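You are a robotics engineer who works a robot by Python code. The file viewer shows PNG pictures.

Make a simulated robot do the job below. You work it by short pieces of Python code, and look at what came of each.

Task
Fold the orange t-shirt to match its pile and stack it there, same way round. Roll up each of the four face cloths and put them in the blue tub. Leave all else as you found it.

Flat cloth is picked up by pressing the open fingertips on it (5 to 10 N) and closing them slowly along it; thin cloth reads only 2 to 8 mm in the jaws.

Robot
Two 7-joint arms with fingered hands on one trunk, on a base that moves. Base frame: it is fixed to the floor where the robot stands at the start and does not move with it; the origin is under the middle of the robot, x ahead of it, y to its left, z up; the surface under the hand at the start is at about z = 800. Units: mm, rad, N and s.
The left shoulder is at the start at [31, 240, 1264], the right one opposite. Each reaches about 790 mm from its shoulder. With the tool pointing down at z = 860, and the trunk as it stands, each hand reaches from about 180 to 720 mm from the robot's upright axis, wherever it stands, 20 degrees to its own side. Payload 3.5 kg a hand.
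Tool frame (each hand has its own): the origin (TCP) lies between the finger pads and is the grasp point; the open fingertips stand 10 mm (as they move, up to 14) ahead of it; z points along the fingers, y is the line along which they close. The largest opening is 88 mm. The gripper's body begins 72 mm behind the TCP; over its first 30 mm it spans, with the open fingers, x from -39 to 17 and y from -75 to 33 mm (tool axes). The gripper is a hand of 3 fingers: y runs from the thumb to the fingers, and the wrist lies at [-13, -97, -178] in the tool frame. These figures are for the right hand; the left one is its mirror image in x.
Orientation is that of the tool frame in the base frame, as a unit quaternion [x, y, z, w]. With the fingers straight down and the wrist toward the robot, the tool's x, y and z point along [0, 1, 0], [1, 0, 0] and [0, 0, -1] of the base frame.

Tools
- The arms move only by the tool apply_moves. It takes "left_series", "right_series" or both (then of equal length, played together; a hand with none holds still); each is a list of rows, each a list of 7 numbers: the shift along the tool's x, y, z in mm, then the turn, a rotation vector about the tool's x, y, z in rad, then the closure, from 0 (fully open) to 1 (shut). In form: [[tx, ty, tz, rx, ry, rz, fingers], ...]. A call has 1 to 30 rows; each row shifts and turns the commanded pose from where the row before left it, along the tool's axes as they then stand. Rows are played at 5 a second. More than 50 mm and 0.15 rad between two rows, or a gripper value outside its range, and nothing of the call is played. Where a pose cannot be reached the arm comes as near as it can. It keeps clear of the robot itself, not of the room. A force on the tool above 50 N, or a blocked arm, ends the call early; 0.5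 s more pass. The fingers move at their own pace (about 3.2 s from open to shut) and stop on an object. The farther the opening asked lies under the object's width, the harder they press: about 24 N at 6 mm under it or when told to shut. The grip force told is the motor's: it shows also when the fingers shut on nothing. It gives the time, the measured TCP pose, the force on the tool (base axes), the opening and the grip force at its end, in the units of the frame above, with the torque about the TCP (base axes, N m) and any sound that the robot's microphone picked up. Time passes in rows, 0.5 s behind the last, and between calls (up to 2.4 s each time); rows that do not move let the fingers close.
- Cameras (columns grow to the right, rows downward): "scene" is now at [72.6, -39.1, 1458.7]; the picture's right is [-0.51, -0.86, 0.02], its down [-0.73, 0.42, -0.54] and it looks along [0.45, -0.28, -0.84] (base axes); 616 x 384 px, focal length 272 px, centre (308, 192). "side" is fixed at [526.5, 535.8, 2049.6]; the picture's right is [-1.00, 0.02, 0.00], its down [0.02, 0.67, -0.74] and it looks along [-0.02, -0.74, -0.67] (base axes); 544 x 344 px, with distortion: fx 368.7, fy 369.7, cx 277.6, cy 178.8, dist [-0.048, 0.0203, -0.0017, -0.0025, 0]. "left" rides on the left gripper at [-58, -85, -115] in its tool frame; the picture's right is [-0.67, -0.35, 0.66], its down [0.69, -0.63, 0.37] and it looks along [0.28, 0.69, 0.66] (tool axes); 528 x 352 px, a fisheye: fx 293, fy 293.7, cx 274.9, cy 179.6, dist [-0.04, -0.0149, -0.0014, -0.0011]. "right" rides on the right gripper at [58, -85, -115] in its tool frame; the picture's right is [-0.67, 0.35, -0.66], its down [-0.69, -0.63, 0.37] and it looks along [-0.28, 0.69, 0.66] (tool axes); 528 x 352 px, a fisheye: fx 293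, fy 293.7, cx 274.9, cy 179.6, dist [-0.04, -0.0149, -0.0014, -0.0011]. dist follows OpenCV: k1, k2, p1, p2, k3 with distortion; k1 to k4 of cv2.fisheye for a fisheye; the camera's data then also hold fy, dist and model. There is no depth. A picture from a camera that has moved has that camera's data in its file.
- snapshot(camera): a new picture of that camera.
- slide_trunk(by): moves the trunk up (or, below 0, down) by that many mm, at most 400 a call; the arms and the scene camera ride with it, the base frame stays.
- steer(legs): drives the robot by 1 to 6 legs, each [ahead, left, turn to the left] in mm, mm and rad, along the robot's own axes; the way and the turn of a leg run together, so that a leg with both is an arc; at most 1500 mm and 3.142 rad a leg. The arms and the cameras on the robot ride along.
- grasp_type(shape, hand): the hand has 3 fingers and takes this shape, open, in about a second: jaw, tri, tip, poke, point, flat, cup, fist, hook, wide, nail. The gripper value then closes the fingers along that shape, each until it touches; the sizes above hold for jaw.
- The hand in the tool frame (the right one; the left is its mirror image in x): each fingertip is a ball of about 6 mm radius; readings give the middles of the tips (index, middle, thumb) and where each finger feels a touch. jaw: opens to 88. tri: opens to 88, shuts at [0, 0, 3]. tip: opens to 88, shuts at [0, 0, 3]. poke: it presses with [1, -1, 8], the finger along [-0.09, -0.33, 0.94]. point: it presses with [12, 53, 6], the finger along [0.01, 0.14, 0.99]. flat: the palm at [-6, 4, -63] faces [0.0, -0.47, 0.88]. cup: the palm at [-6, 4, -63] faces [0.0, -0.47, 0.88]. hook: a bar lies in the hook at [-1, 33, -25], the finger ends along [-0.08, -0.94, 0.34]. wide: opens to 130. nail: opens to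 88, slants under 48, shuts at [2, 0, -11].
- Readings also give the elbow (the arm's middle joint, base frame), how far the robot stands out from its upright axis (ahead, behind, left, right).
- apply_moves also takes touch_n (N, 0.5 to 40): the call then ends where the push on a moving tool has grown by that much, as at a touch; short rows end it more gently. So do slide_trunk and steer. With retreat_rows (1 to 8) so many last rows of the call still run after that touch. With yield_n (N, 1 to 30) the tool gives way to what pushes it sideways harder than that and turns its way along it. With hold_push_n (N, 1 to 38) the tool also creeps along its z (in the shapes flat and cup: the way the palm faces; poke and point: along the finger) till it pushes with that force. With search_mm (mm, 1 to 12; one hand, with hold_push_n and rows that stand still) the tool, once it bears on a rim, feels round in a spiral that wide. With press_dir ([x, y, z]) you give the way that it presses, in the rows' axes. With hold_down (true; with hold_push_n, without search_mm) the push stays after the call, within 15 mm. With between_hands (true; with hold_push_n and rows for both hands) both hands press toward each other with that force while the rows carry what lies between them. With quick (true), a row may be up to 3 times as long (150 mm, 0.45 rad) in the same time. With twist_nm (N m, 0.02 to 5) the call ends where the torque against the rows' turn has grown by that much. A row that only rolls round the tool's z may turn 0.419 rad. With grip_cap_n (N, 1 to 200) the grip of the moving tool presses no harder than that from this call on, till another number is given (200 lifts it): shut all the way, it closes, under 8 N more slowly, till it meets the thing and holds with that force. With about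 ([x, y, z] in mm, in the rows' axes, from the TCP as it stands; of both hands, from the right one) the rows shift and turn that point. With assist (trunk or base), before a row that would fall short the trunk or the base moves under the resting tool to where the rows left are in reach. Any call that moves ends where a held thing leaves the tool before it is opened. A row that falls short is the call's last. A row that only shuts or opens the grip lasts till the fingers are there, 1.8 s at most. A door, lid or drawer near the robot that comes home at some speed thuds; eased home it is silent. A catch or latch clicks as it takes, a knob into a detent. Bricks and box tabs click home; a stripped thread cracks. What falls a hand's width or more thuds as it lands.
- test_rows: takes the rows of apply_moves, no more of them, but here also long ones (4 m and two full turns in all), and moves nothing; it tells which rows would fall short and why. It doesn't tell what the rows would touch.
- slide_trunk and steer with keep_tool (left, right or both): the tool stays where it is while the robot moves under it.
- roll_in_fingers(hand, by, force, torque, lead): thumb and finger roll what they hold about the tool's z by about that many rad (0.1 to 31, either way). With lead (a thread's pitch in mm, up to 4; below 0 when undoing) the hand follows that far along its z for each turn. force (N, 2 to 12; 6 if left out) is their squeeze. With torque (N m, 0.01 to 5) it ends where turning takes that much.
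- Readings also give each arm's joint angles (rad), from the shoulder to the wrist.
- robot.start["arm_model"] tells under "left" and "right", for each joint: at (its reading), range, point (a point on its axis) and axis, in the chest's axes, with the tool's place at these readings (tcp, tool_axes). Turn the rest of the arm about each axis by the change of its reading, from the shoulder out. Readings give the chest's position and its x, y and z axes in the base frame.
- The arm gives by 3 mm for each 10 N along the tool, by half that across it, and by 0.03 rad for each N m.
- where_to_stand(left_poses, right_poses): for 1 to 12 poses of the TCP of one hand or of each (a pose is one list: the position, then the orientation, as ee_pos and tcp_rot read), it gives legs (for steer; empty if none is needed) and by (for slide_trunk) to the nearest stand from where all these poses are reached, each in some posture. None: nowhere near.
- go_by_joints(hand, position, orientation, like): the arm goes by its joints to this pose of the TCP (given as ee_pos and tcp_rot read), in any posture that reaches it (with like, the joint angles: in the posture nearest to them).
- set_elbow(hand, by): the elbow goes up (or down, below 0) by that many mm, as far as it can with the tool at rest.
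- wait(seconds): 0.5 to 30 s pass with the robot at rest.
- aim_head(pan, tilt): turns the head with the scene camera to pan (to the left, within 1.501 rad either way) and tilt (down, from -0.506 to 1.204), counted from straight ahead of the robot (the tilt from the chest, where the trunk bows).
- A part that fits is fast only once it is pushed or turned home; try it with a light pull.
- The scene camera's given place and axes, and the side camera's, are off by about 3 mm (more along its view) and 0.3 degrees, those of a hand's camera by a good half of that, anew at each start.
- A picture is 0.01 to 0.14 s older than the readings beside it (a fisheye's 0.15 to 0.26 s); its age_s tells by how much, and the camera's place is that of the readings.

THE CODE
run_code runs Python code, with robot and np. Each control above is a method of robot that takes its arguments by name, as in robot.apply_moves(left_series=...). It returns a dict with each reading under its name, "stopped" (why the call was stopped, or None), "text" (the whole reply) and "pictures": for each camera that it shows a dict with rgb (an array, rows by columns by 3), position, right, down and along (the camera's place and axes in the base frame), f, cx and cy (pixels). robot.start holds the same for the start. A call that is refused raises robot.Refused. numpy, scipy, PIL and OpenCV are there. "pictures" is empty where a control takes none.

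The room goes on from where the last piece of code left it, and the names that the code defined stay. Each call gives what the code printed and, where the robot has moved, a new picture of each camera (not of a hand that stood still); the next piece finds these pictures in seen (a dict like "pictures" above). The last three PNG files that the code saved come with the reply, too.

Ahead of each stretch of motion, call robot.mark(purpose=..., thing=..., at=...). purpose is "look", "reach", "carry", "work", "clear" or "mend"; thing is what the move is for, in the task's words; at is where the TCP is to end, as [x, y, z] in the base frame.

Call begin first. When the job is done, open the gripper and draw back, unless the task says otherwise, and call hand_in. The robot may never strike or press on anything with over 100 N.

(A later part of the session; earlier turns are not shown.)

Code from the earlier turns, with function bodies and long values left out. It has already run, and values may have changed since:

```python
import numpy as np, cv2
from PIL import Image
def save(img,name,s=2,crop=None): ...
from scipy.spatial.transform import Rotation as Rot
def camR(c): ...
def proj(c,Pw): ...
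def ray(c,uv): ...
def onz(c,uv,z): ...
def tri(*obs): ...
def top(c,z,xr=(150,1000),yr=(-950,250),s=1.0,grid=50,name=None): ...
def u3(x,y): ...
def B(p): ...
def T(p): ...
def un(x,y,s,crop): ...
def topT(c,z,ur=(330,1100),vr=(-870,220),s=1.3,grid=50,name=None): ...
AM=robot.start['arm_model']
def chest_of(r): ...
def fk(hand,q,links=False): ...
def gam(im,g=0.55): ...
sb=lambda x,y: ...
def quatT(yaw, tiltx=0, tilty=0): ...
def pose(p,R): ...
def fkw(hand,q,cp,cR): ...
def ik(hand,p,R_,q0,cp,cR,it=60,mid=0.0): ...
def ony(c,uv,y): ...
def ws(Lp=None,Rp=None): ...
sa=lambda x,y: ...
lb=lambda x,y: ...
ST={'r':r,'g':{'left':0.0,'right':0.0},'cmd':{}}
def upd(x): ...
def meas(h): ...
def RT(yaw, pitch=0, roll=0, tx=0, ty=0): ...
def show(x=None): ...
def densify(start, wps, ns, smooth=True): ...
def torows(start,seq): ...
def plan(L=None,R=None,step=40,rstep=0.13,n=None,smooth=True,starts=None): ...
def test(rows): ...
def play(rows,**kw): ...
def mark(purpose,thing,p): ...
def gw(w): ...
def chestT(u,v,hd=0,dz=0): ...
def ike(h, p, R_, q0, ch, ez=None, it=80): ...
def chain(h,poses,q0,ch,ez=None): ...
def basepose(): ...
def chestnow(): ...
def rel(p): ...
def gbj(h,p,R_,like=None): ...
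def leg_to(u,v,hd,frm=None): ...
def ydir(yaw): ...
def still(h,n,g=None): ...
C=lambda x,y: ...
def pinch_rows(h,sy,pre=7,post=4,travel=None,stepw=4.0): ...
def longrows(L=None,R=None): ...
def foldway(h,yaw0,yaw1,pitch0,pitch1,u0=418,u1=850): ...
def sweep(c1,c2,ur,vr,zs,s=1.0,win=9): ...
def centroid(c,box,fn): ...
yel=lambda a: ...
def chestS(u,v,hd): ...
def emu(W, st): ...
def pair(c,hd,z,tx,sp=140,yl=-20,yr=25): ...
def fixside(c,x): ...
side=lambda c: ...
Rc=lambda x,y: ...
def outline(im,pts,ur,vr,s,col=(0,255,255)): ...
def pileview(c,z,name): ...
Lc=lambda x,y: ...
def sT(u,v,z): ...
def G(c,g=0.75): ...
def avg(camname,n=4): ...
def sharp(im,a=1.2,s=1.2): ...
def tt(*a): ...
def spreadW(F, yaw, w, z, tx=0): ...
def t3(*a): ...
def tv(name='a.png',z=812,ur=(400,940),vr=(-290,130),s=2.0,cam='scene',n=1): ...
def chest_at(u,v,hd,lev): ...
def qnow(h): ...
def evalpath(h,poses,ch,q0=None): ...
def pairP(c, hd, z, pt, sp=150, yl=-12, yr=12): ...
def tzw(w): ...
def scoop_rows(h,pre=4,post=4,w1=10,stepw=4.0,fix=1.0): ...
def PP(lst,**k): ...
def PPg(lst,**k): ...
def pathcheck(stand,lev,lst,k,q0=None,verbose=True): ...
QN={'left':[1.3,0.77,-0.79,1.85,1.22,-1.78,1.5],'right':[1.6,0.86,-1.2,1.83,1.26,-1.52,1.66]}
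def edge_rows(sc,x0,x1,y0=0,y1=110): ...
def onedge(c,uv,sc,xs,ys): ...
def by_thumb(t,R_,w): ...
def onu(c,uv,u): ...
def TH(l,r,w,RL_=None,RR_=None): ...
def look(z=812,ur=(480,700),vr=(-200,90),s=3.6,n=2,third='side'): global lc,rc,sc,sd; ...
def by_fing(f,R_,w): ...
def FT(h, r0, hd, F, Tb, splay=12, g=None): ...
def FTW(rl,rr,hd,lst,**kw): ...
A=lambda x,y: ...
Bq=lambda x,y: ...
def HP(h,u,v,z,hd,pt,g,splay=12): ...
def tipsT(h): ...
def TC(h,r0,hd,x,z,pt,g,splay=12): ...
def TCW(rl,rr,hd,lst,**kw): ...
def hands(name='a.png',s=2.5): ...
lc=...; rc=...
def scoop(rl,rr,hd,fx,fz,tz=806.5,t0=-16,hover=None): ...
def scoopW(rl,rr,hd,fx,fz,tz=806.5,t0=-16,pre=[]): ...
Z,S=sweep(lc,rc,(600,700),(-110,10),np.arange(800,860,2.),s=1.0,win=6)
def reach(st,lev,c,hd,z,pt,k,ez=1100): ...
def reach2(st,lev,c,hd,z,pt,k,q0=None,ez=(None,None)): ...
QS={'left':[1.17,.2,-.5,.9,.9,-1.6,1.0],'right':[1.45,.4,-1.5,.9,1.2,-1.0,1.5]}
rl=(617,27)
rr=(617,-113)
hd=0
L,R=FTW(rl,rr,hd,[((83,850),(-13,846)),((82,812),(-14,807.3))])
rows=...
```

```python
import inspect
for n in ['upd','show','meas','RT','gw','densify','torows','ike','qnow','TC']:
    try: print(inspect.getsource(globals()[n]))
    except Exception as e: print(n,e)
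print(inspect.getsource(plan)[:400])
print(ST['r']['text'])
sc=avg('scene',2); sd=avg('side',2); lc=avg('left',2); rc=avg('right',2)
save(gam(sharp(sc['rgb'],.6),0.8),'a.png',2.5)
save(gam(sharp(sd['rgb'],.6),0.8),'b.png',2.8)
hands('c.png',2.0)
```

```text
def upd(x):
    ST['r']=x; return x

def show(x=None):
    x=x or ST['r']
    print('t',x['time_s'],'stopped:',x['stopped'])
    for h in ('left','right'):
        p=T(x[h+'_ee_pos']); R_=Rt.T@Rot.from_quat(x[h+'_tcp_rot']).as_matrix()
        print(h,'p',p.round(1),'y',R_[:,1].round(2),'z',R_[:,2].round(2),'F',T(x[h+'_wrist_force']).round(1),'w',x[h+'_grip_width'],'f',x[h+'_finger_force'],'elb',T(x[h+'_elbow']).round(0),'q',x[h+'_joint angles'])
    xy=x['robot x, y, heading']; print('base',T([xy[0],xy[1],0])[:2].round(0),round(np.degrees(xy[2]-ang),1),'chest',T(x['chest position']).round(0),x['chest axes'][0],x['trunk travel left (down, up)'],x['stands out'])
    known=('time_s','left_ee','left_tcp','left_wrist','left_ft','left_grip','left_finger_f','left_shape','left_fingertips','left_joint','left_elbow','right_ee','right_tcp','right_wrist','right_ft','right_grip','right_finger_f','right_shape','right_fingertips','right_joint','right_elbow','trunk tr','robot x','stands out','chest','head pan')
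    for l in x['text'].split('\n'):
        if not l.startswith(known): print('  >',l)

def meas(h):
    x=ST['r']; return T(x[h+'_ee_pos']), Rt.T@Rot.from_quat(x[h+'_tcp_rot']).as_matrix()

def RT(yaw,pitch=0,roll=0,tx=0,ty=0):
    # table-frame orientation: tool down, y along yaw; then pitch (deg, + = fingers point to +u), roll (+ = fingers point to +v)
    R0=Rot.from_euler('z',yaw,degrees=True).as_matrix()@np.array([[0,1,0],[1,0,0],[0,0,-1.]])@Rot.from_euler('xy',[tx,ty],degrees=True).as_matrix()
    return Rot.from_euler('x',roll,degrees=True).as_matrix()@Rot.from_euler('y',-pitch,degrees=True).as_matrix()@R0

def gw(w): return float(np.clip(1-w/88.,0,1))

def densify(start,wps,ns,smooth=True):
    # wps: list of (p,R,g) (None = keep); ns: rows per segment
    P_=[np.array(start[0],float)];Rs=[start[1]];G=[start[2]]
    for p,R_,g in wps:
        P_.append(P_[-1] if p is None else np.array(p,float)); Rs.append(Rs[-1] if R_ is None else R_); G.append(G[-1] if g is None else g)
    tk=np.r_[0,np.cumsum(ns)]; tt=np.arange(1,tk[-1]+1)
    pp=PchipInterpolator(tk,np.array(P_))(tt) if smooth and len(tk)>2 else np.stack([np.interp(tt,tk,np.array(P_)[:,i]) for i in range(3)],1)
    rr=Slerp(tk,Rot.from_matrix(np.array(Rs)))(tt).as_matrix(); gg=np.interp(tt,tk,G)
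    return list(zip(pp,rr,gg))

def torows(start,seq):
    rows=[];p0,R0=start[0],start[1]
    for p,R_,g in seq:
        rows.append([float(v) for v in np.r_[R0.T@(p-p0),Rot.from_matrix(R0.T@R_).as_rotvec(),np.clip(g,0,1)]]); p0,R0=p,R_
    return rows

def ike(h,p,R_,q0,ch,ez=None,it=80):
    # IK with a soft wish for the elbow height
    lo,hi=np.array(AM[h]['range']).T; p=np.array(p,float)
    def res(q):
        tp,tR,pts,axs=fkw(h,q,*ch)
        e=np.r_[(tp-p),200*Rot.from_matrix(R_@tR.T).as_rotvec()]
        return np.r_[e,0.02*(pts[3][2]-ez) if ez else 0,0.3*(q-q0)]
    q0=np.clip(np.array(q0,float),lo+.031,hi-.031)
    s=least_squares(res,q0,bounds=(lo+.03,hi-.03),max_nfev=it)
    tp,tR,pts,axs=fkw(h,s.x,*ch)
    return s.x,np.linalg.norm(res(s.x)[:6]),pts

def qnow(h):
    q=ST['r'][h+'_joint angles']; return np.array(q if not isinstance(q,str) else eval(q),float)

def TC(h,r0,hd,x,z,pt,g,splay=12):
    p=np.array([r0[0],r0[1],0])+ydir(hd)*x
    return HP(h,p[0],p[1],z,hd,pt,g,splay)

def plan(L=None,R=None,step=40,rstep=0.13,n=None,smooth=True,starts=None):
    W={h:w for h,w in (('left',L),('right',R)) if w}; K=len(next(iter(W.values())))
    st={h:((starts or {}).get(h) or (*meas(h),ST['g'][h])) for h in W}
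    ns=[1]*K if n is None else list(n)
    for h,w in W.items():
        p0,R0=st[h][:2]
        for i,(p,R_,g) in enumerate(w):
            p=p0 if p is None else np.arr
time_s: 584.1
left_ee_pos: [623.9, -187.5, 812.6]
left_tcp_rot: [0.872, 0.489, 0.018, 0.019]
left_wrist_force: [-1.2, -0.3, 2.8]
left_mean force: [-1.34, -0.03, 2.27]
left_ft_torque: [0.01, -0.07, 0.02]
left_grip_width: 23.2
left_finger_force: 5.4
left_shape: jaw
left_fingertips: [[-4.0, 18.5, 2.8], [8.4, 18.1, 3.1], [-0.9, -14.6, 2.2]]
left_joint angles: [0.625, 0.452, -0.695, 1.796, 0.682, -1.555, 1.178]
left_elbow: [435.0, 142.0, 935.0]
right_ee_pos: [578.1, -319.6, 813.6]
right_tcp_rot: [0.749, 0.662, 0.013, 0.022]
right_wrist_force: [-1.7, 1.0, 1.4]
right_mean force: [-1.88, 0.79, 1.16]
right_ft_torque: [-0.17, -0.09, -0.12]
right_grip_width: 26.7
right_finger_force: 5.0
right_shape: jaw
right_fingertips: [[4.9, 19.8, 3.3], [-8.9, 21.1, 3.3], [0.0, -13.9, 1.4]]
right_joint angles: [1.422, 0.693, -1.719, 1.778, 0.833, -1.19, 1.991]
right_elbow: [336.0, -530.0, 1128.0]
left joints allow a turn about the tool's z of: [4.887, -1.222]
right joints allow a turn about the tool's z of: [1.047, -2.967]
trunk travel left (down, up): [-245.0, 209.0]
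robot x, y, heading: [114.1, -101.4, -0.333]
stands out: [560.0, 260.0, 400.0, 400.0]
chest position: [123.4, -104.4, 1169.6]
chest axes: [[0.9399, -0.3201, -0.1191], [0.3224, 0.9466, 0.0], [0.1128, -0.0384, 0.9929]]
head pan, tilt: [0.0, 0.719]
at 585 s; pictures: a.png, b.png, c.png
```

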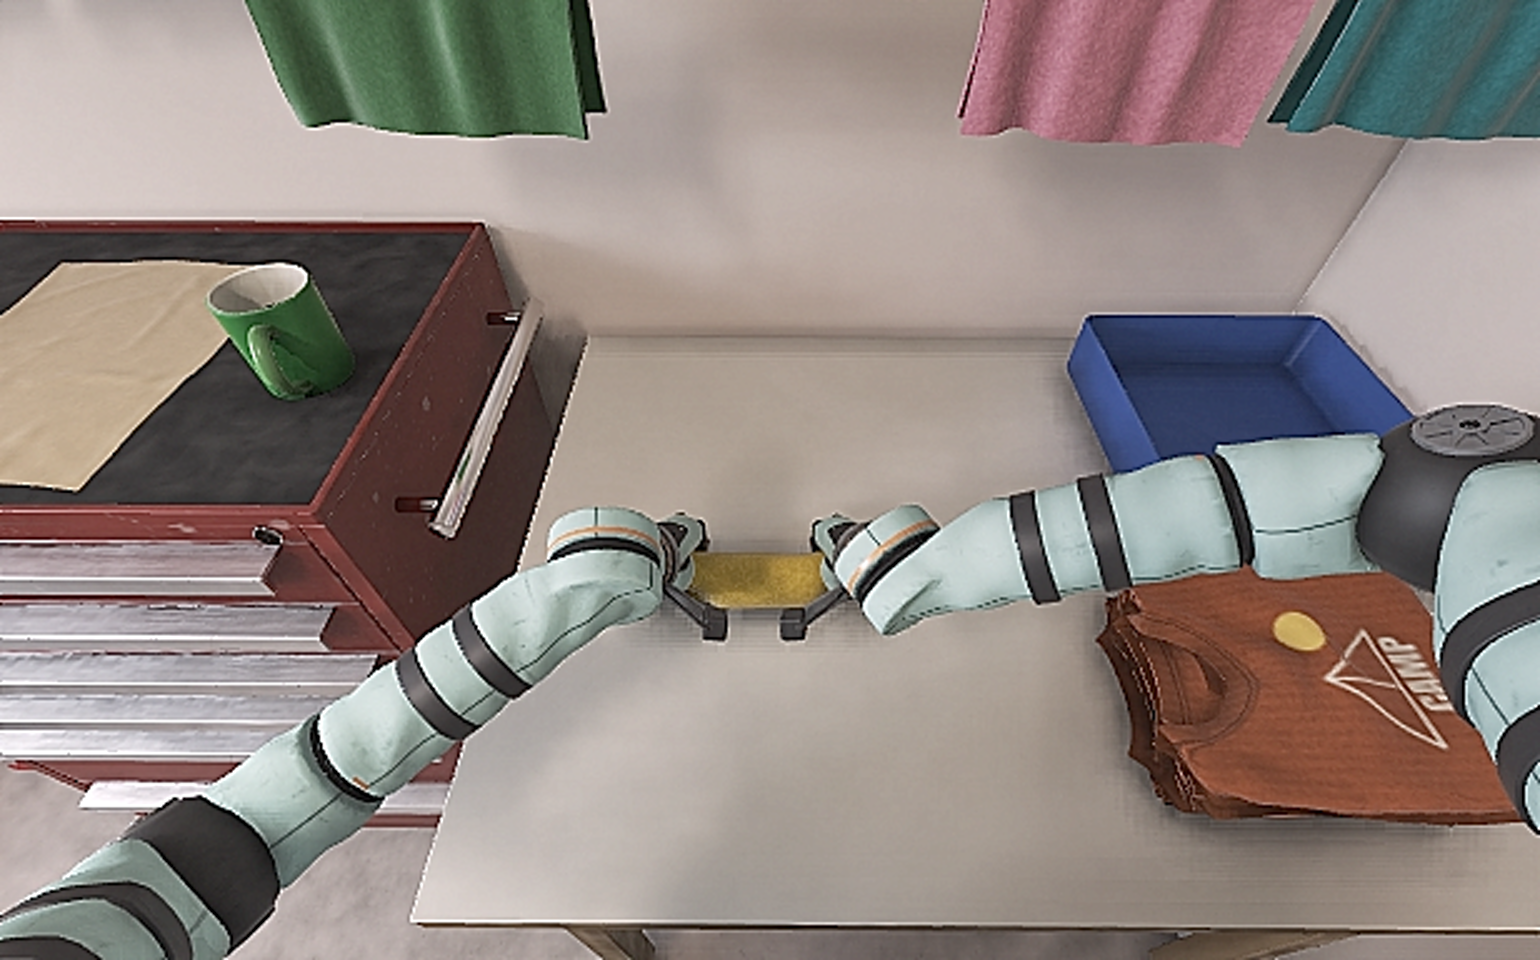

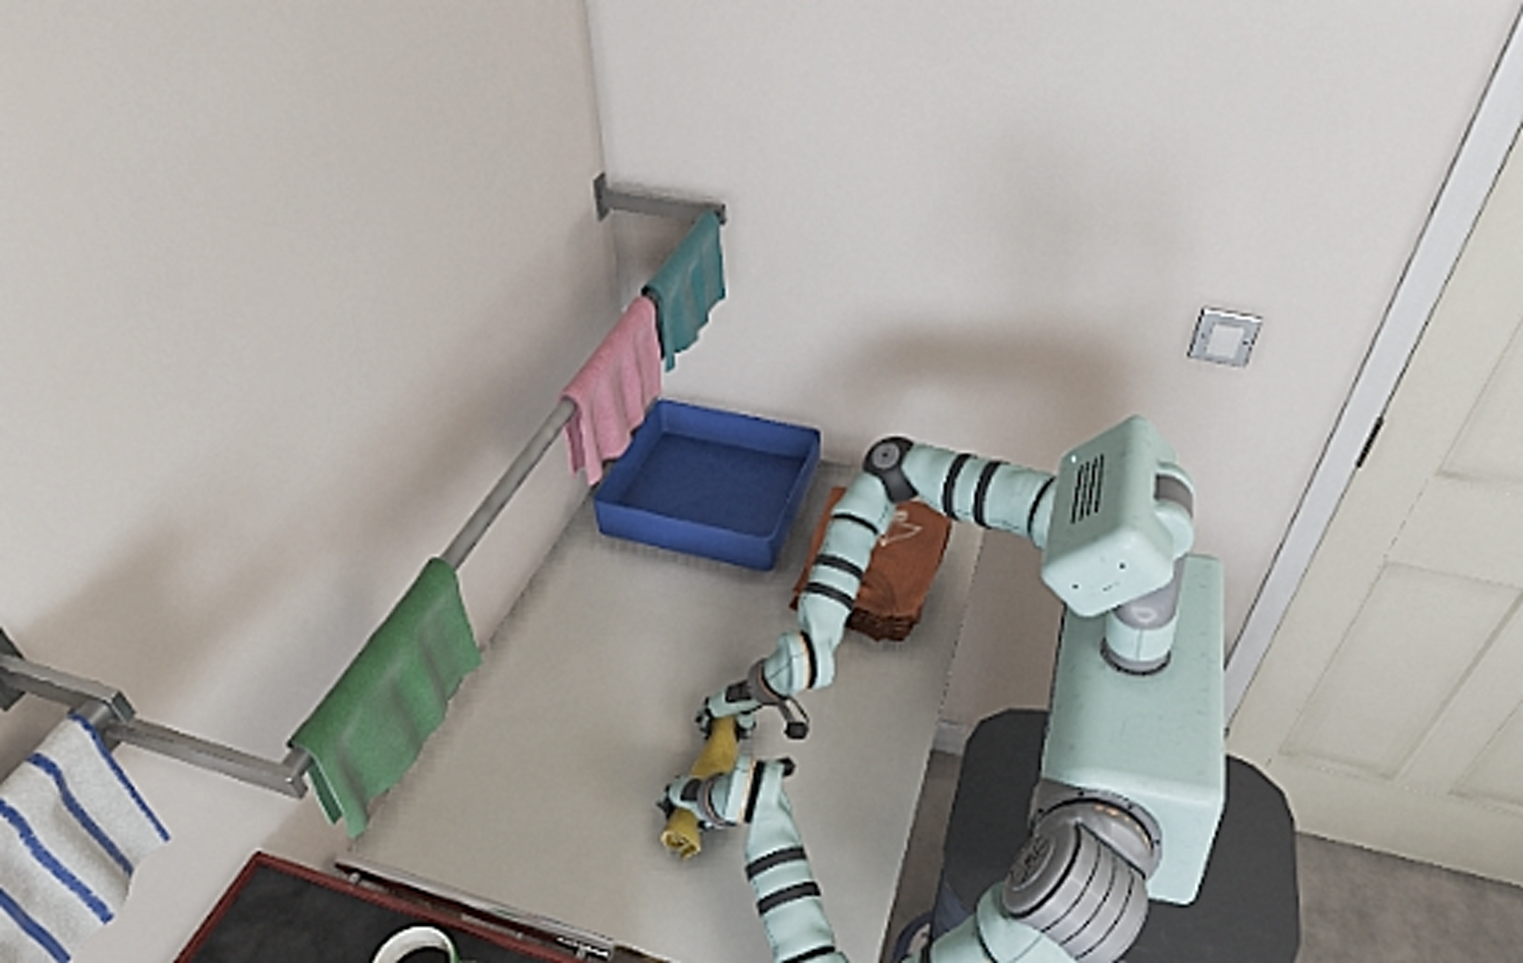

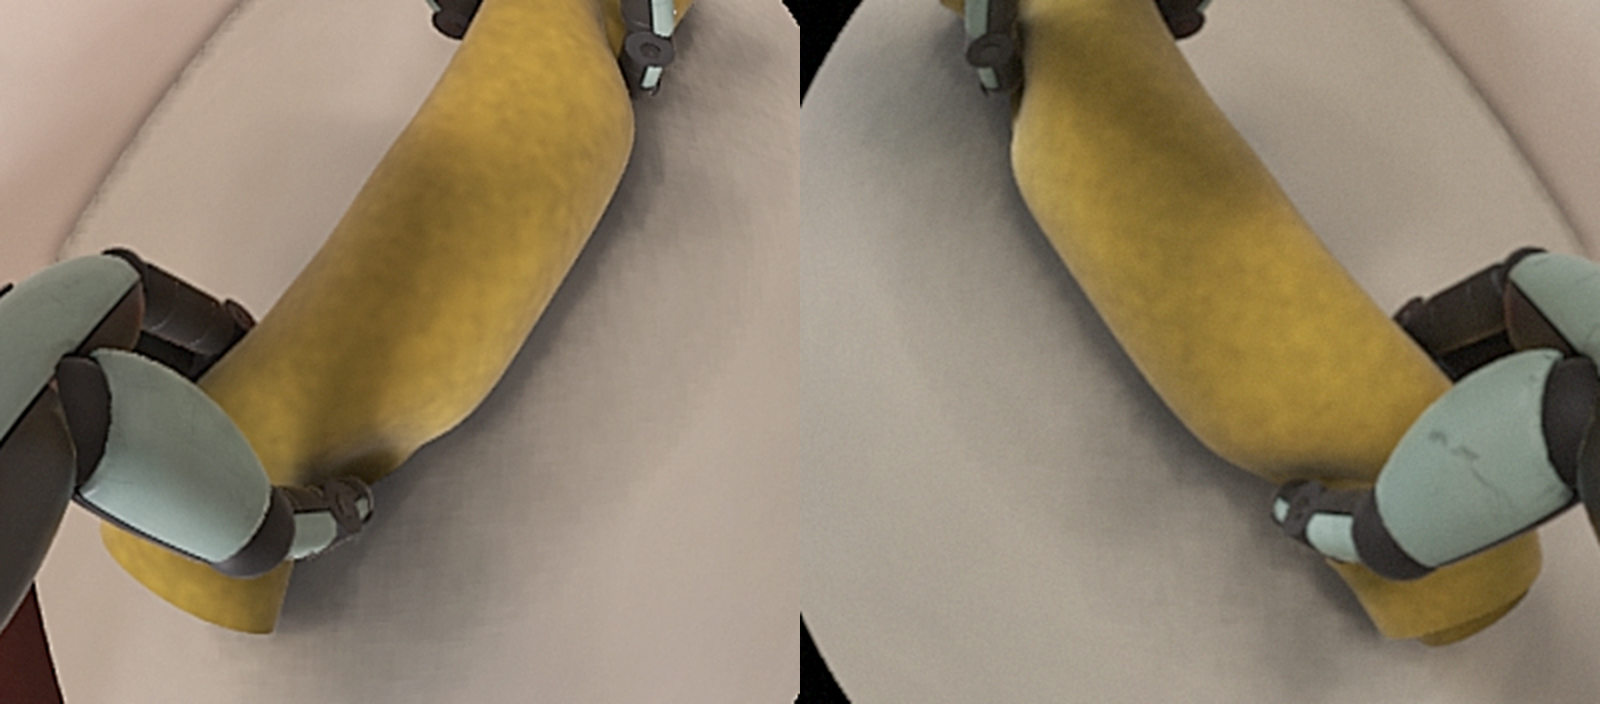

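```python
print(QS)
def clear(pts,h):
    # clearance of upper arm / forearm axis to pile top, tub near rim, wall
    sh,el,wr=pts[1],pts[3],pts[5]
    P=np.vstack([np.linspace(sh,el,15),np.linspace(el,wr,15)])
    def dbox(p,lo,hi): return np.linalg.norm(np.maximum(0,np.maximum(np.array(lo)-p,p-np.array(hi))))
    dp=min(dbox(p,(425,-605,800),(635,-350,895)) for p in P)
    dr=min(min(dbox(p,(700,-750,800),(706,-455,880)),dbox(p,(700,-461,800),(1012,-455,880))) for p in P)
    return 'pile %.0f rim %.0f wall %.0f'%(dp,dr,P[:,1].min()+770)
for st,lev,c,pt in [((125,-345,-14.5),-230,(925,-595),25),((125,-345,-14.5),-230,(905,-595),20),((125,-345,-14.5),-200,(900,-595),25),((125,-345,-14.5),-160,(875,-595),28),((141,-380,-5),-230,(925,-595),25),((135,-370,-9),-230,(925,-595),25),((135,-370,-9),-200,(900,-595),25)]:
    for z in (826,950):
        o=reach2(st,lev,c,0,z,pt,dict(sp=140),ez=(1150,1150))
        print(st,lev,c,pt,z)
        for h,(e,q,pts) in zip('LR',o): print('   ',h,'e%.0f'%e,q.round(1),'sh',pts[1].round(0),'elb',pts[3].round(0),'wr',pts[5].round(0),clear(pts,h))
```

```text
{'left': [1.17, 0.2, -0.5, 0.9, 0.9, -1.6, 1.0], 'right': [1.45, 0.4, -1.5, 0.9, 1.2, -1.0, 1.5]}
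(125, -345, -14.5) -230 (925, -595) 25 826
    L e0 [ 2.   0.3 -1.9  0.7  1.2 -0.9  1.7] sh [ 314. -151. 1023.] elb [ 586. -283. 1027.] wr [ 766. -492.  948.] pile 102 rim 75 wall 278
    R e0 [ 1.9  0.5 -2.1  0.5  2.8 -0.2 -0.6] sh [ 198. -601. 1022.] elb [ 488. -687. 1020.] wr [ 766. -697.  948.] pile 122 rim 81 wall 73
(125, -345, -14.5) -230 (925, -595) 25 950
    L e0 [ 2.2  0.4 -1.8  0.7  1.4 -1.   1.5] sh [ 313. -152. 1026.] elb [ 582. -273. 1093.] wr [ 766. -492. 1072.] pile 191 rim 194 wall 278
    R e0 [ 2.1  0.6 -2.1  0.6  2.8 -0.4 -0.3] sh [ 198. -600. 1027.] elb [ 480. -688. 1092.] wr [ 766. -698. 1072.] pile 187 rim 196 wall 72
(125, -345, -14.5) -230 (905, -595) 20 826
    L e0 [ 2.1  0.3 -2.   0.8  1.4 -0.9  1.7] sh [ 314. -152. 1024.] elb [ 586. -280. 1052.] wr [ 758. -492.  962.] pile 116 rim 88 wall 278
    R e0 [ 2.   0.6 -2.2  0.7  2.7 -0.3 -0.3] sh [ 198. -601. 1024.] elb [ 483. -699. 1047.] wr [ 757. -698.  962.] pile 137 rim 93 wall 71
(125, -345, -14.5) -230 (905, -595) 20 950
    L e0 [ 2.1  0.4 -1.7  0.8  1.4 -1.1  1.4] sh [ 313. -152. 1026.] elb [ 588. -261. 1092.] wr [ 758. -492. 1086.] pile 195 rim 207 wall 278
    R e0 [ 2.1  0.7 -1.7  0.7  2.2 -0.6  0.1] sh [ 198. -601. 1025.] elb [ 471. -716. 1087.] wr [ 758. -698. 1086.] pile 190 rim 206 wall 54
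(125, -345, -14.5) -200 (900, -595) 25 826
    L e0 [ 2.   0.2 -2.4  0.7  1.4 -0.7  1.9] sh [ 301. -148. 1060.] elb [ 559. -306. 1069.] wr [ 741. -492.  948.] pile 103 rim 75 wall 278
    R e0 [ 1.8  0.5 -2.1  0.6  2.8 -0.1 -0.6] sh [ 185. -599. 1057.] elb [ 471. -697. 1045.] wr [ 741. -698.  948.] pile 126 rim 77 wall 72
(125, -345, -14.5) -200 (900, -595) 25 950
    L e0 [ 2.1  0.4 -1.9  0.8  1.3 -1.   1.6] sh [ 300. -149. 1061.] elb [ 573. -265. 1122.] wr [ 741. -492. 1072.] pile 200 rim 195 wall 278
    R e0 [ 2.   0.7 -1.9  0.8  2.2 -0.3  0. ] sh [ 185. -598. 1060.] elb [ 458. -718. 1113.] wr [ 741. -698. 1072.] pile 214 rim 195 wall 52
(125, -345, -14.5) -160 (875, -595) 28 826
    L e0 [ 1.9  0.1 -2.4  0.6  1.2 -0.7  2.1] sh [ 284. -143. 1105.] elb [ 533. -313. 1078.] wr [ 710. -492.  940.] pile 82 rim 60 wall 278
    R e0 [ 1.6  0.5 -1.8  0.6  2.2 -0.  -0.3] sh [ 167. -595. 1101.] elb [ 444. -706. 1047.] wr [ 710. -697.  940.] pile 117 rim 60 wall 64
(125, -345, -14.5) -160 (875, -595) 28 950
    L e0 [ 1.9  0.4 -1.8  0.9  1.  -1.1  1.8] sh [ 284. -143. 1106.] elb [ 564. -255. 1133.] wr [ 710. -492. 1064.] pile 185 rim 184 wall 278
    R e0 [ 1.9  0.7 -1.9  0.9  1.7 -0.1  0.4] sh [ 168. -594. 1107.] elb [ 436. -728. 1145.] wr [ 710. -698. 1064.] pile 206 rim 184 wall 42
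(141, -380, -5) -230 (925, -595) 25 826
    L e0 [ 2.   0.1 -2.1  0.5  1.4 -0.7  1.5] sh [ 295. -158. 1024.] elb [ 559. -307. 1019.] wr [ 766. -492.  948.] pile 93 rim 75 wall 278
    R e0 [ 2.2  0.8 -2.5  1.2 -0.4 -0.2  3. ] sh [ 255. -620. 1027.] elb [ 528. -722. 1107.] wr [ 766. -698.  948.] pile 154 rim 91 wall 48
(141, -380, -5) -230 (925, -595) 25 950
    L e0 [ 2.2  0.2 -1.8  0.6  1.4 -0.9  1.3] sh [ 294. -159. 1027.] elb [ 561. -291. 1080.] wr [ 766. -492. 1072.] pile 182 rim 193 wall 278
    R e0 [ 2.2  1.  -2.1  1.2  1.6 -0.3  0.7] sh [ 254. -619. 1028.] elb [ 495. -768. 1135.] wr [ 766. -698. 1072.] pile 201 rim 201 wall 2
(135, -370, -9) -230 (925, -595) 25 826
    L e0 [ 1.9  0.2 -1.5  0.7  0.9 -1.   1.5] sh [ 305. -159. 1021.] elb [ 582. -277.  996.] wr [ 766. -492.  948.] pile 85 rim 74 wall 278
    R e0 [ 2.   0.7 -2.3  1.   0.3 -0.1  2. ] sh [ 232. -618. 1025.] elb [ 509. -729. 1073.] wr [ 766. -698.  948.] pile 147 rim 88 wall 41
(135, -370, -9) -230 (925, -595) 25 950
    L e0 [ 2.   0.3 -1.4  0.7  1.1 -1.1  1.3] sh [ 304. -160. 1024.] elb [ 583. -272. 1062.] wr [ 766. -492. 1072.] pile 170 rim 190 wall 278
    R e0 [ 2.2  0.8 -2.2  1.   2.1 -0.3  0.3] sh [ 231. -616. 1028.] elb [ 488. -737. 1133.] wr [ 766. -698. 1072.] pile 206 rim 201 wall 33
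(135, -370, -9) -200 (900, -595) 25 826
    L e0 [ 2.   0.1 -2.3  0.7  1.3 -0.7  1.8] sh [ 291. -157. 1060.] elb [ 554. -307. 1063.] wr [ 741. -492.  948.] pile 101 rim 75 wall 278
    R e0 [ 2.   0.7 -2.4  1.  -0.5 -0.2  3. ] sh [ 219. -616. 1060.] elb [ 500. -720. 1103.] wr [ 741. -698.  948.] pile 141 rim 77 wall 50
(135, -370, -9) -200 (900, -595) 25 950
    L e0 [ 2.   0.3 -1.6  0.8  1.2 -1.1  1.5] sh [ 291. -157. 1060.] elb [ 572. -262. 1101.] wr [ 741. -492. 1072.] pile 192 rim 195 wall 278
    R e0 [ 2.1  0.9 -2.   1.1  1.5 -0.3  0.7] sh [ 219. -615. 1062.] elb [ 471. -759. 1147.] wr [ 741. -698. 1072.] pile 224 rim 195 wall 11
at 585 s; pictures: none, as the robot has not moved
```

```python
print(np.array(AM['left']['range']).round(2).tolist()); print(np.array(AM['right']['range']).round(2).tolist())
for st in [(125,-300,-14.5),(125,-320,-14.5),(125,-300,-19),(125,-320,-19),(125,-280,-22),(125,-300,-24),(135,-320,-10)]:
  for lev,c,pt in [(-230,(925,-595),25)]:
    for z in (826,935):
        o=reach2(st,lev,c,0,z,pt,dict(sp=140),ez=(1050,1050))
        print(st,z,' | '.join('%s e%.0f q4 %.2f elb %s %s'%(h,e,q[3],pts[3].round(0),clear(pts,h)) for h,(e,q,pts) in zip('LR',o)))
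```

```text
[[-1.15, 2.97], [-0.4, 2.57], [-2.57, 2.57], [0.03, 2.51], [-2.86, 2.86], [-2.86, 2.86], [-3.0, 3.0]]
[[-1.15, 2.97], [-0.4, 2.57], [-2.57, 2.57], [0.03, 2.51], [-2.86, 2.86], [-2.86, 2.86], [-3.0, 3.0]]
(125, -300, -14.5) 826 L e8 q4 0.19 elb [ 543. -300.  983.] pile 72 rim 70 wall 285 | R e0 q4 0.14 elb [ 491. -625.  989.] pile 92 rim 77 wall 73
(125, -300, -14.5) 935 L e5 q4 0.19 elb [ 544. -303. 1040.] pile 149 rim 172 wall 282 | R e0 q4 0.40 elb [ 482. -659. 1041.] pile 145 rim 173 wall 72
(125, -320, -14.5) 826 L e0 q4 0.41 elb [ 565. -293.  997.] pile 83 rim 74 wall 278 | R e0 q4 0.44 elb [ 486. -667. 1005.] pile 111 rim 79 wall 72
(125, -320, -14.5) 935 L e0 q4 0.50 elb [ 574. -281. 1028.] pile 142 rim 171 wall 278 | R e0 q4 0.52 elb [ 480. -685. 1044.] pile 153 rim 174 wall 72
(125, -300, -19) 826 L e0 q4 0.59 elb [ 590. -273. 1007.] pile 92 rim 74 wall 278 | R e16 q4 0.19 elb [ 470. -627.  981.] pile 86 rim 70 wall 80
(125, -300, -19) 935 L e0 q4 0.65 elb [ 596. -262. 1037.] pile 150 rim 173 wall 278 | R e13 q4 0.19 elb [ 472. -628. 1038.] pile 140 rim 169 wall 78
(125, -320, -19) 826 L e0 q4 0.77 elb [ 602. -271. 1029.] pile 106 rim 75 wall 278 | R e13 q4 0.19 elb [ 472. -638.  982.] pile 91 rim 71 wall 78
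(125, -320, -19) 935 L e0 q4 0.81 elb [ 610. -252. 1038.] pile 152 rim 174 wall 278 | R e9 q4 0.20 elb [ 474. -639. 1038.] pile 142 rim 170 wall 76
(125, -280, -22) 826 L e0 q4 0.61 elb [ 595. -271. 1014.] pile 97 rim 75 wall 278 | R e31 q4 0.20 elb [ 455. -615.  980.] pile 79 rim 66 wall 88
(125, -280, -22) 935 L e0 q4 0.66 elb [ 603. -257. 1039.] pile 152 rim 174 wall 278 | R e27 q4 0.19 elb [ 457. -616. 1035.] pile 138 rim 165 wall 85
(125, -300, -24) 826 L e0 q4 0.88 elb [ 619. -263. 1040.] pile 115 rim 75 wall 278 | R e35 q4 0.20 elb [ 448. -625.  980.] pile 82 rim 65 wall 88
(125, -300, -24) 935 L e0 q4 0.92 elb [ 628. -241. 1040.] pile 158 rim 174 wall 278 | R e30 q4 0.20 elb [ 451. -626. 1034.] pile 139 rim 163 wall 85
(135, -320, -10) 826 L e9 q4 0.19 elb [ 539. -303.  983.] pile 71 rim 70 wall 286 | R e0 q4 0.85 elb [ 493. -714. 1037.] pile 134 rim 84 wall 56
(135, -320, -10) 935 L e5 q4 0.19 elb [ 541. -305. 1040.] pile 148 rim 172 wall 282 | R e0 q4 0.89 elb [ 481. -733. 1048.] pile 162 rim 175 wall 37
at 585 s; pictures: none, as the robot has not moved
```

```python
ST['g']
L,R=PPg([((651,-43),0,835,3,None),((680,-48),2,895,8,None),((770,-70),7,940,15,None)],sp=140)
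rows,seq=plan(L=L,R=R,n=[2,2,3])
print(ST['g'],test(rows))
mark('carry','yellow face cloth roll',(770,-70,940))
show(play(rows))
look(); hands('a.png',2.0)
q=proj(side(sd),B([770,-70,930])).round().astype(int); save(gam(sharp(sd['rgb']),0.8),'c.png',8,(q[0]-60,q[1]-50,q[0]+60,min(344,q[1]+50)))
save(gam(sharp(sc['rgb'],.6),0.8),'b.png',2.0)
```

```text
7 rows; ['every row is in reach']
{'left': 1.0, 'right': 1.0} True
t 587.4 stopped: None
left p [762.8  -0.  939.7] y [ 0.96 -0.09  0.25] z [ 0.26  0.03 -0.97] F [ 0.  -1.3  0.2] w 16.8 f 5.1 elb [444. 219. 992.] q [0.958, 0.33, -0.602, 1.573, 0.621, -1.646, 1.243]
right p [ 778.5 -138.8  938.7] y [0.91 0.32 0.25] z [ 0.26  0.03 -0.97] F [-2.3  1.6  1.2] w 21.8 f 4.4 elb [ 490. -405. 1197.] q [1.621, 0.813, -1.672, 1.573, 0.878, -0.845, 1.573]
base [141. -58.] 0.0 chest [ 152.  -59. 1169.] [0.9396, -0.32, -0.1211] [-245.0, 209.0] [680.0, 260.0, 350.0, 420.0]
  > left joints allow a turn about the tool's z of: [2.094, -1.571]
  > right joints allow a turn about the tool's z of: [1.396, -1.745]
at 587 s; pictures: scene, right, left, side, a.png, c.png, b.png
```

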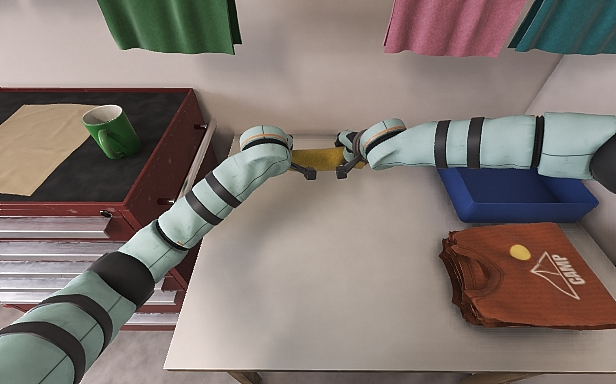

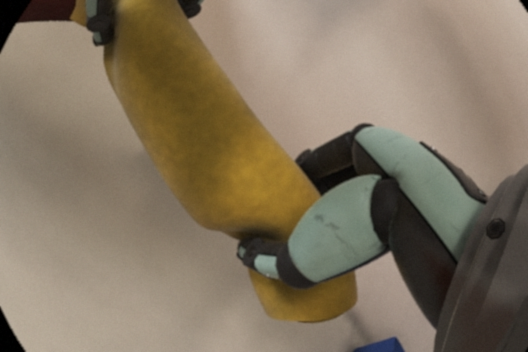

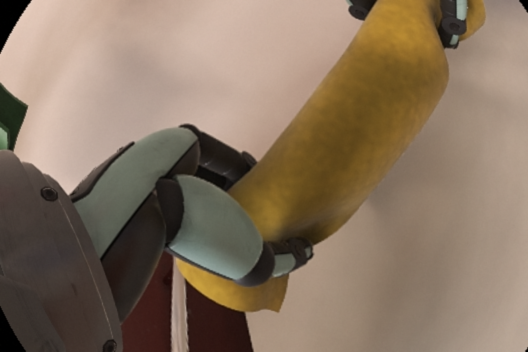

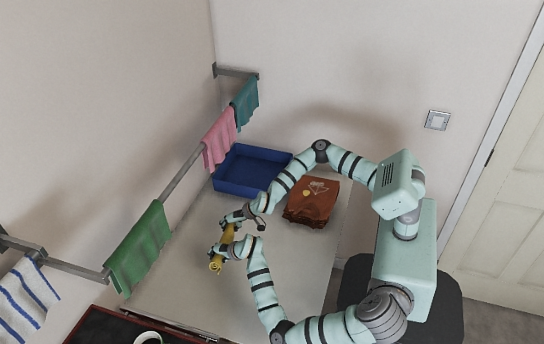

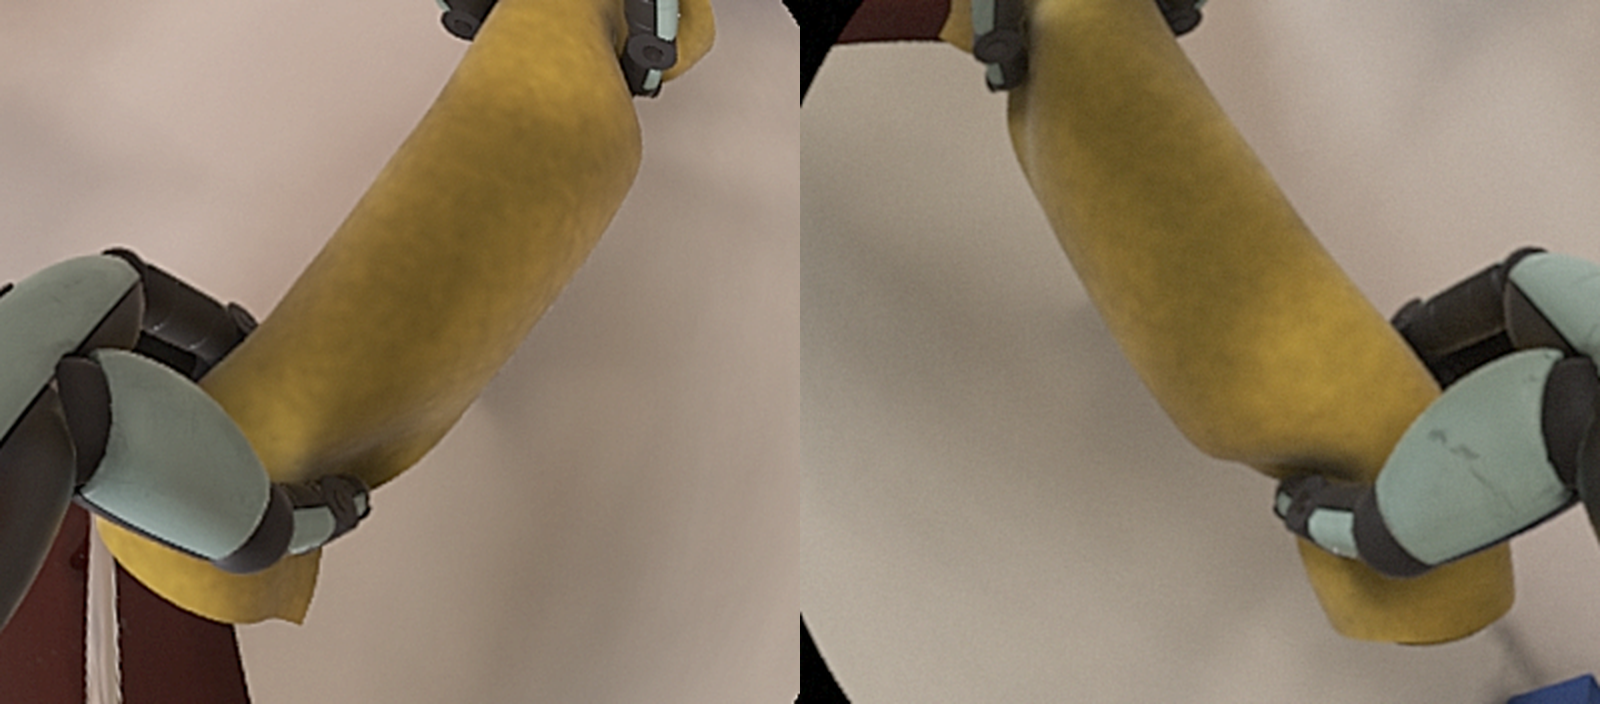

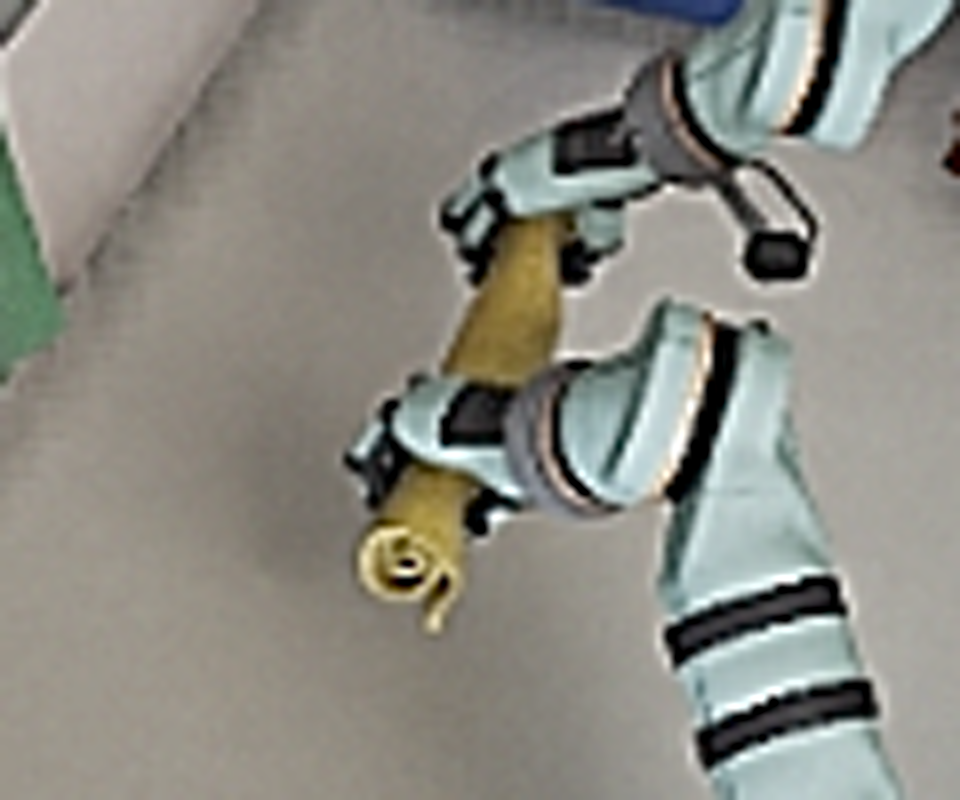

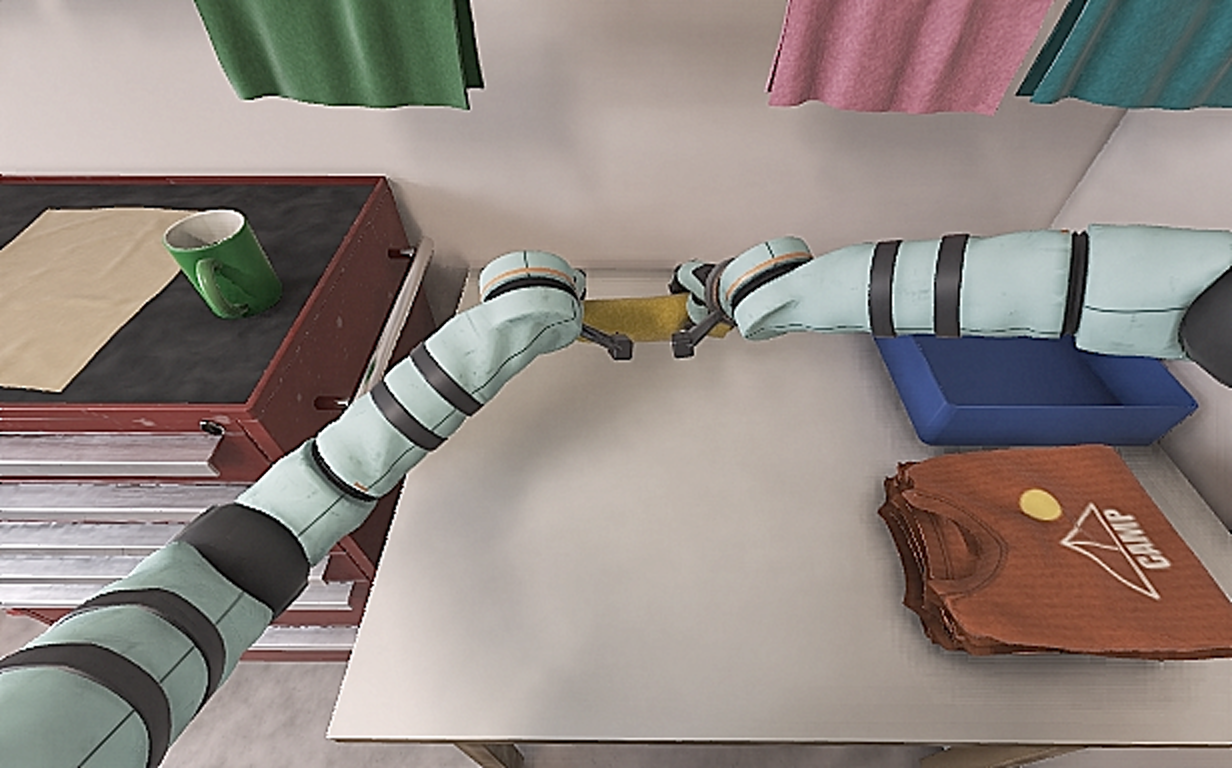

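```python
mark('carry','yellow face cloth roll',(770,-70,940))
show(upd(robot.set_elbow(hand='left',by=140)))
show(upd(robot.slide_trunk(by=-140,keep_tool='both')))
stT=(125,-320,-15)
L,R=PPg([((920,-595),0,935,25,None)],sp=140); L=emu(L,stT); R=emu(R,stT); print(L[0][0],R[0][0])
rows,seq=plan(L=L,R=R); print(test(rows))
```

```text
t 588.7 stopped: None
left p [7.623e+02 1.000e-01 9.387e+02] y [ 0.96 -0.09  0.25] z [ 0.26  0.03 -0.97] F [-0.  -2.7  0.1] w 16.8 f 5.1 elb [ 493.  268. 1141.] q [1.442, 0.675, -1.37, 1.59, 0.923, -1.365, 1.775]
right p [ 778.2 -138.6  938.5] y [0.91 0.32 0.25] z [ 0.26  0.03 -0.97] F [-1.6  1.   0.9] w 21.8 f 5.0 elb [ 490. -405. 1197.] q [1.62, 0.813, -1.672, 1.573, 0.876, -0.843, 1.573]
base [141. -58.] 0.0 chest [ 152.  -59. 1169.] [0.9397, -0.32, -0.1204] [-245.0, 209.0] [680.0, 260.0, 390.0, 420.0]
t 591.6 stopped: None
left p [7.623e+02 3.000e-01 9.406e+02] y [ 0.96 -0.09  0.25] z [ 0.26  0.03 -0.97] F [ 0.4 -1.7 -0.5] w 16.8 f 5.0 elb [ 545.  291. 1063.] q [1.85, 0.894, -1.175, 1.888, 1.386, -1.775, 1.862]
right p [ 778.4 -139.2  940.3] y [0.91 0.32 0.26] z [ 0.26  0.03 -0.97] F [-1.3  1.1  0.2] w 21.8 f 5.4 elb [ 512. -441. 1128.] q [2.103, 1.101, -1.571, 1.888, 1.319, -1.127, 1.504]
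base [141. -58.] 0.0 chest [ 211.  -58. 1018.] [0.8983, -0.3059, -0.3155] [-105.0, 349.0] [680.0, 260.0, 410.0, 450.0]
[961.96467709 -50.44209724 935.        ] [ 998.24773802 -185.65873634  935.        ]
6 rows; ['every row is in reach']
True
at 592 s; pictures: scene, side
```

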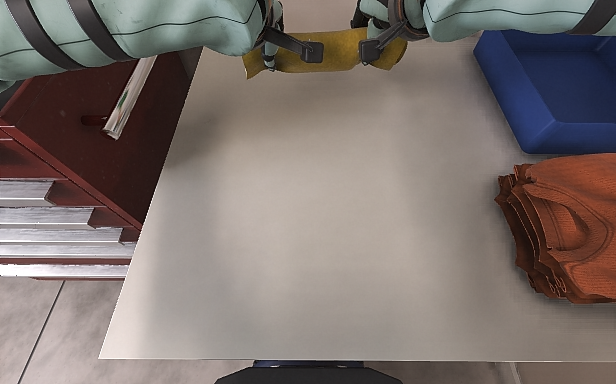

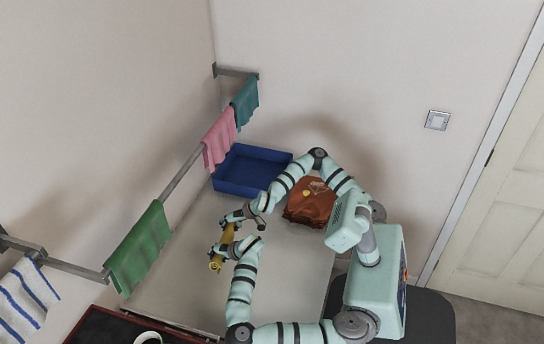

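```python
mark('carry','yellow face cloth roll',(920,-595,935))
show(play(rows))
show(upd(robot.aim_head(pan=0.0,tilt=0.35)))
b,h0=basepose()
def atstand(p,st):
    b,h0=basepose(); Rz=Rot.from_euler('z',st[2]-h0,degrees=True).as_matrix()
    return Rz@(np.array(p)-[b[0],b[1],0])+[st[0],st[1],0]
for h in ('left','right'): print(h,atstand(T(ST['r'][h+'_elbow']),stT).round(0),atstand(meas(h)[0],stT).round(0))
```

```text
t 594.1 stopped: None
left p [962.2 -50.8 934.8] y [0.91 0.02 0.41] z [ 0.41  0.11 -0.91] F [ 0.9 -2.7 -1. ] w 17.1 f 4.8 elb [ 564.  112. 1041.] q [1.948, 0.288, -1.211, 0.625, 0.939, -1.171, 1.332]
right p [1001.  -184.8  934.1] y [0.8  0.43 0.41] z [ 0.41  0.11 -0.91] F [-2.3  2.1  0.8] w 21.5 f 4.9 elb [ 571. -323. 1042.] q [1.868, 0.609, -1.246, 0.538, 1.847, -0.654, -0.068]
base [141. -58.] 0.0 chest [ 212.  -58. 1018.] [0.898, -0.3057, -0.3165] [-105.0, 349.0] [900.0, 260.0, 300.0, 330.0]
  > left joints allow a turn about the tool's z of: [0.698, -0.175]
  > right joints allow a turn about the tool's z of: [0.0, 0.0]
t 595.3 stopped: None
left p [961.4 -51.3 935.1] y [0.91 0.03 0.42] z [ 0.41  0.11 -0.91] F [ 1.4 -2.3 -0.3] w 17.1 f 4.9 elb [ 564.  113. 1041.] q [1.948, 0.293, -1.21, 0.635, 0.939, -1.18, 1.337]
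right p [1001.1 -185.1  933.8] y [0.8  0.43 0.41] z [ 0.41  0.11 -0.91] F [-2.4  2.1  0.9] w 21.5 f 4.3 elb [ 571. -323. 1042.] q [1.868, 0.609, -1.246, 0.538, 1.847, -0.654, -0.068]
base [141. -58.] 0.0 chest [ 212.  -59. 1018.] [0.898, -0.3056, -0.3166] [-105.0, 349.0] [900.0, 260.0, 300.0, 330.0]
left [ 578. -264. 1041.] [ 919. -526.  935.]
right [ 472. -687. 1042.] [ 923. -665.  934.]
at 595 s; pictures: scene, right, left, side
```

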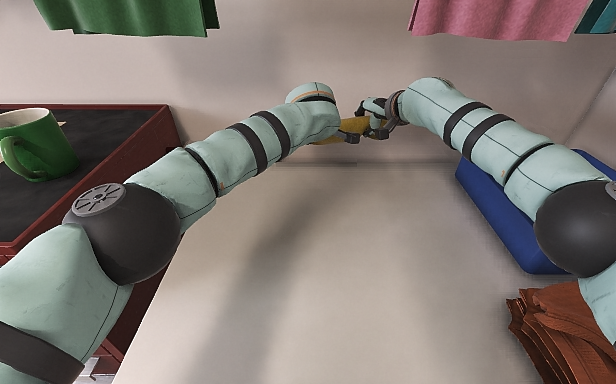

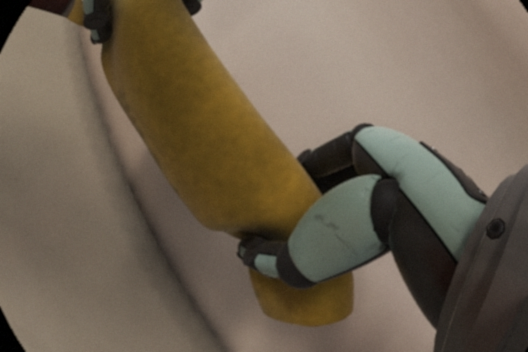

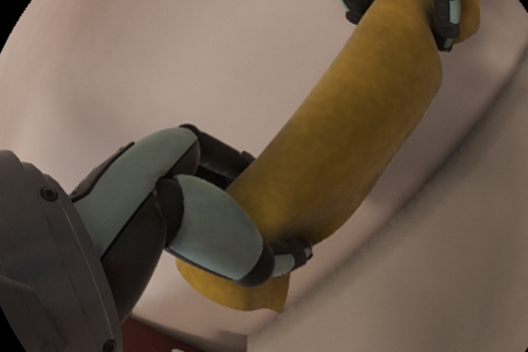

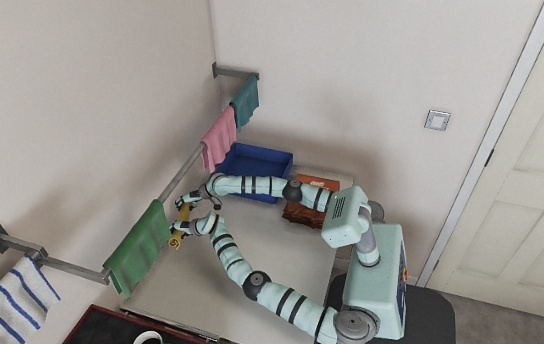

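```python
leg=leg_to(125,-314,-15); print(leg)
show(upd(robot.steer(legs=[leg])))
sc=avg('scene',2); sd=avg('side',2); lc=avg('left',2); rc=avg('right',2)
save(gam(sharp(sc['rgb'],.6),0.8),'b.png',2.5)
q=proj(side(sd),B([800,-600,900])).round().astype(int); save(gam(sharp(sd['rgb']),0.8),'c.png',8,(q[0]-70,q[1]-60,q[0]+90,min(344,q[1]+60)))
Image.fromarray(np.hstack([gam(sharp(lc['rgb']),0.7),gam(sharp(rc['rgb']),0.7)]).astype(np.uint8)).resize((1900,633),Image.LANCZOS).save('a.png')
```

```text
[17.494410055750482, -256.1560092337622, -0.2621572749300664]
t 597.6 stopped: None
left p [ 920.7 -519.8  934.9] y [ 0.89 -0.21  0.41] z [ 0.42 -0.   -0.91] F [ 1.  -0.2 -0.6] w 16.8 f 5.2 elb [ 580. -257. 1041.] q [1.946, 0.293, -1.211, 0.637, 0.939, -1.18, 1.339]
right p [ 924.7 -659.7  933.5] y [0.89 0.21 0.41] z [ 0.42  0.   -0.91] F [-2.4  2.3  0.7] w 21.5 f 5.4 elb [ 474. -680. 1042.] q [1.868, 0.607, -1.243, 0.532, 1.848, -0.654, -0.075]
base [ 128. -313.] -14.8 chest [ 195. -333. 1018.] [0.7884, -0.5275, -0.3165] [-107.0, 347.0] [900.0, 250.0, 300.0, 330.0]
at 598 s; pictures: scene, right, left, side, b.png, c.png, a.png
```

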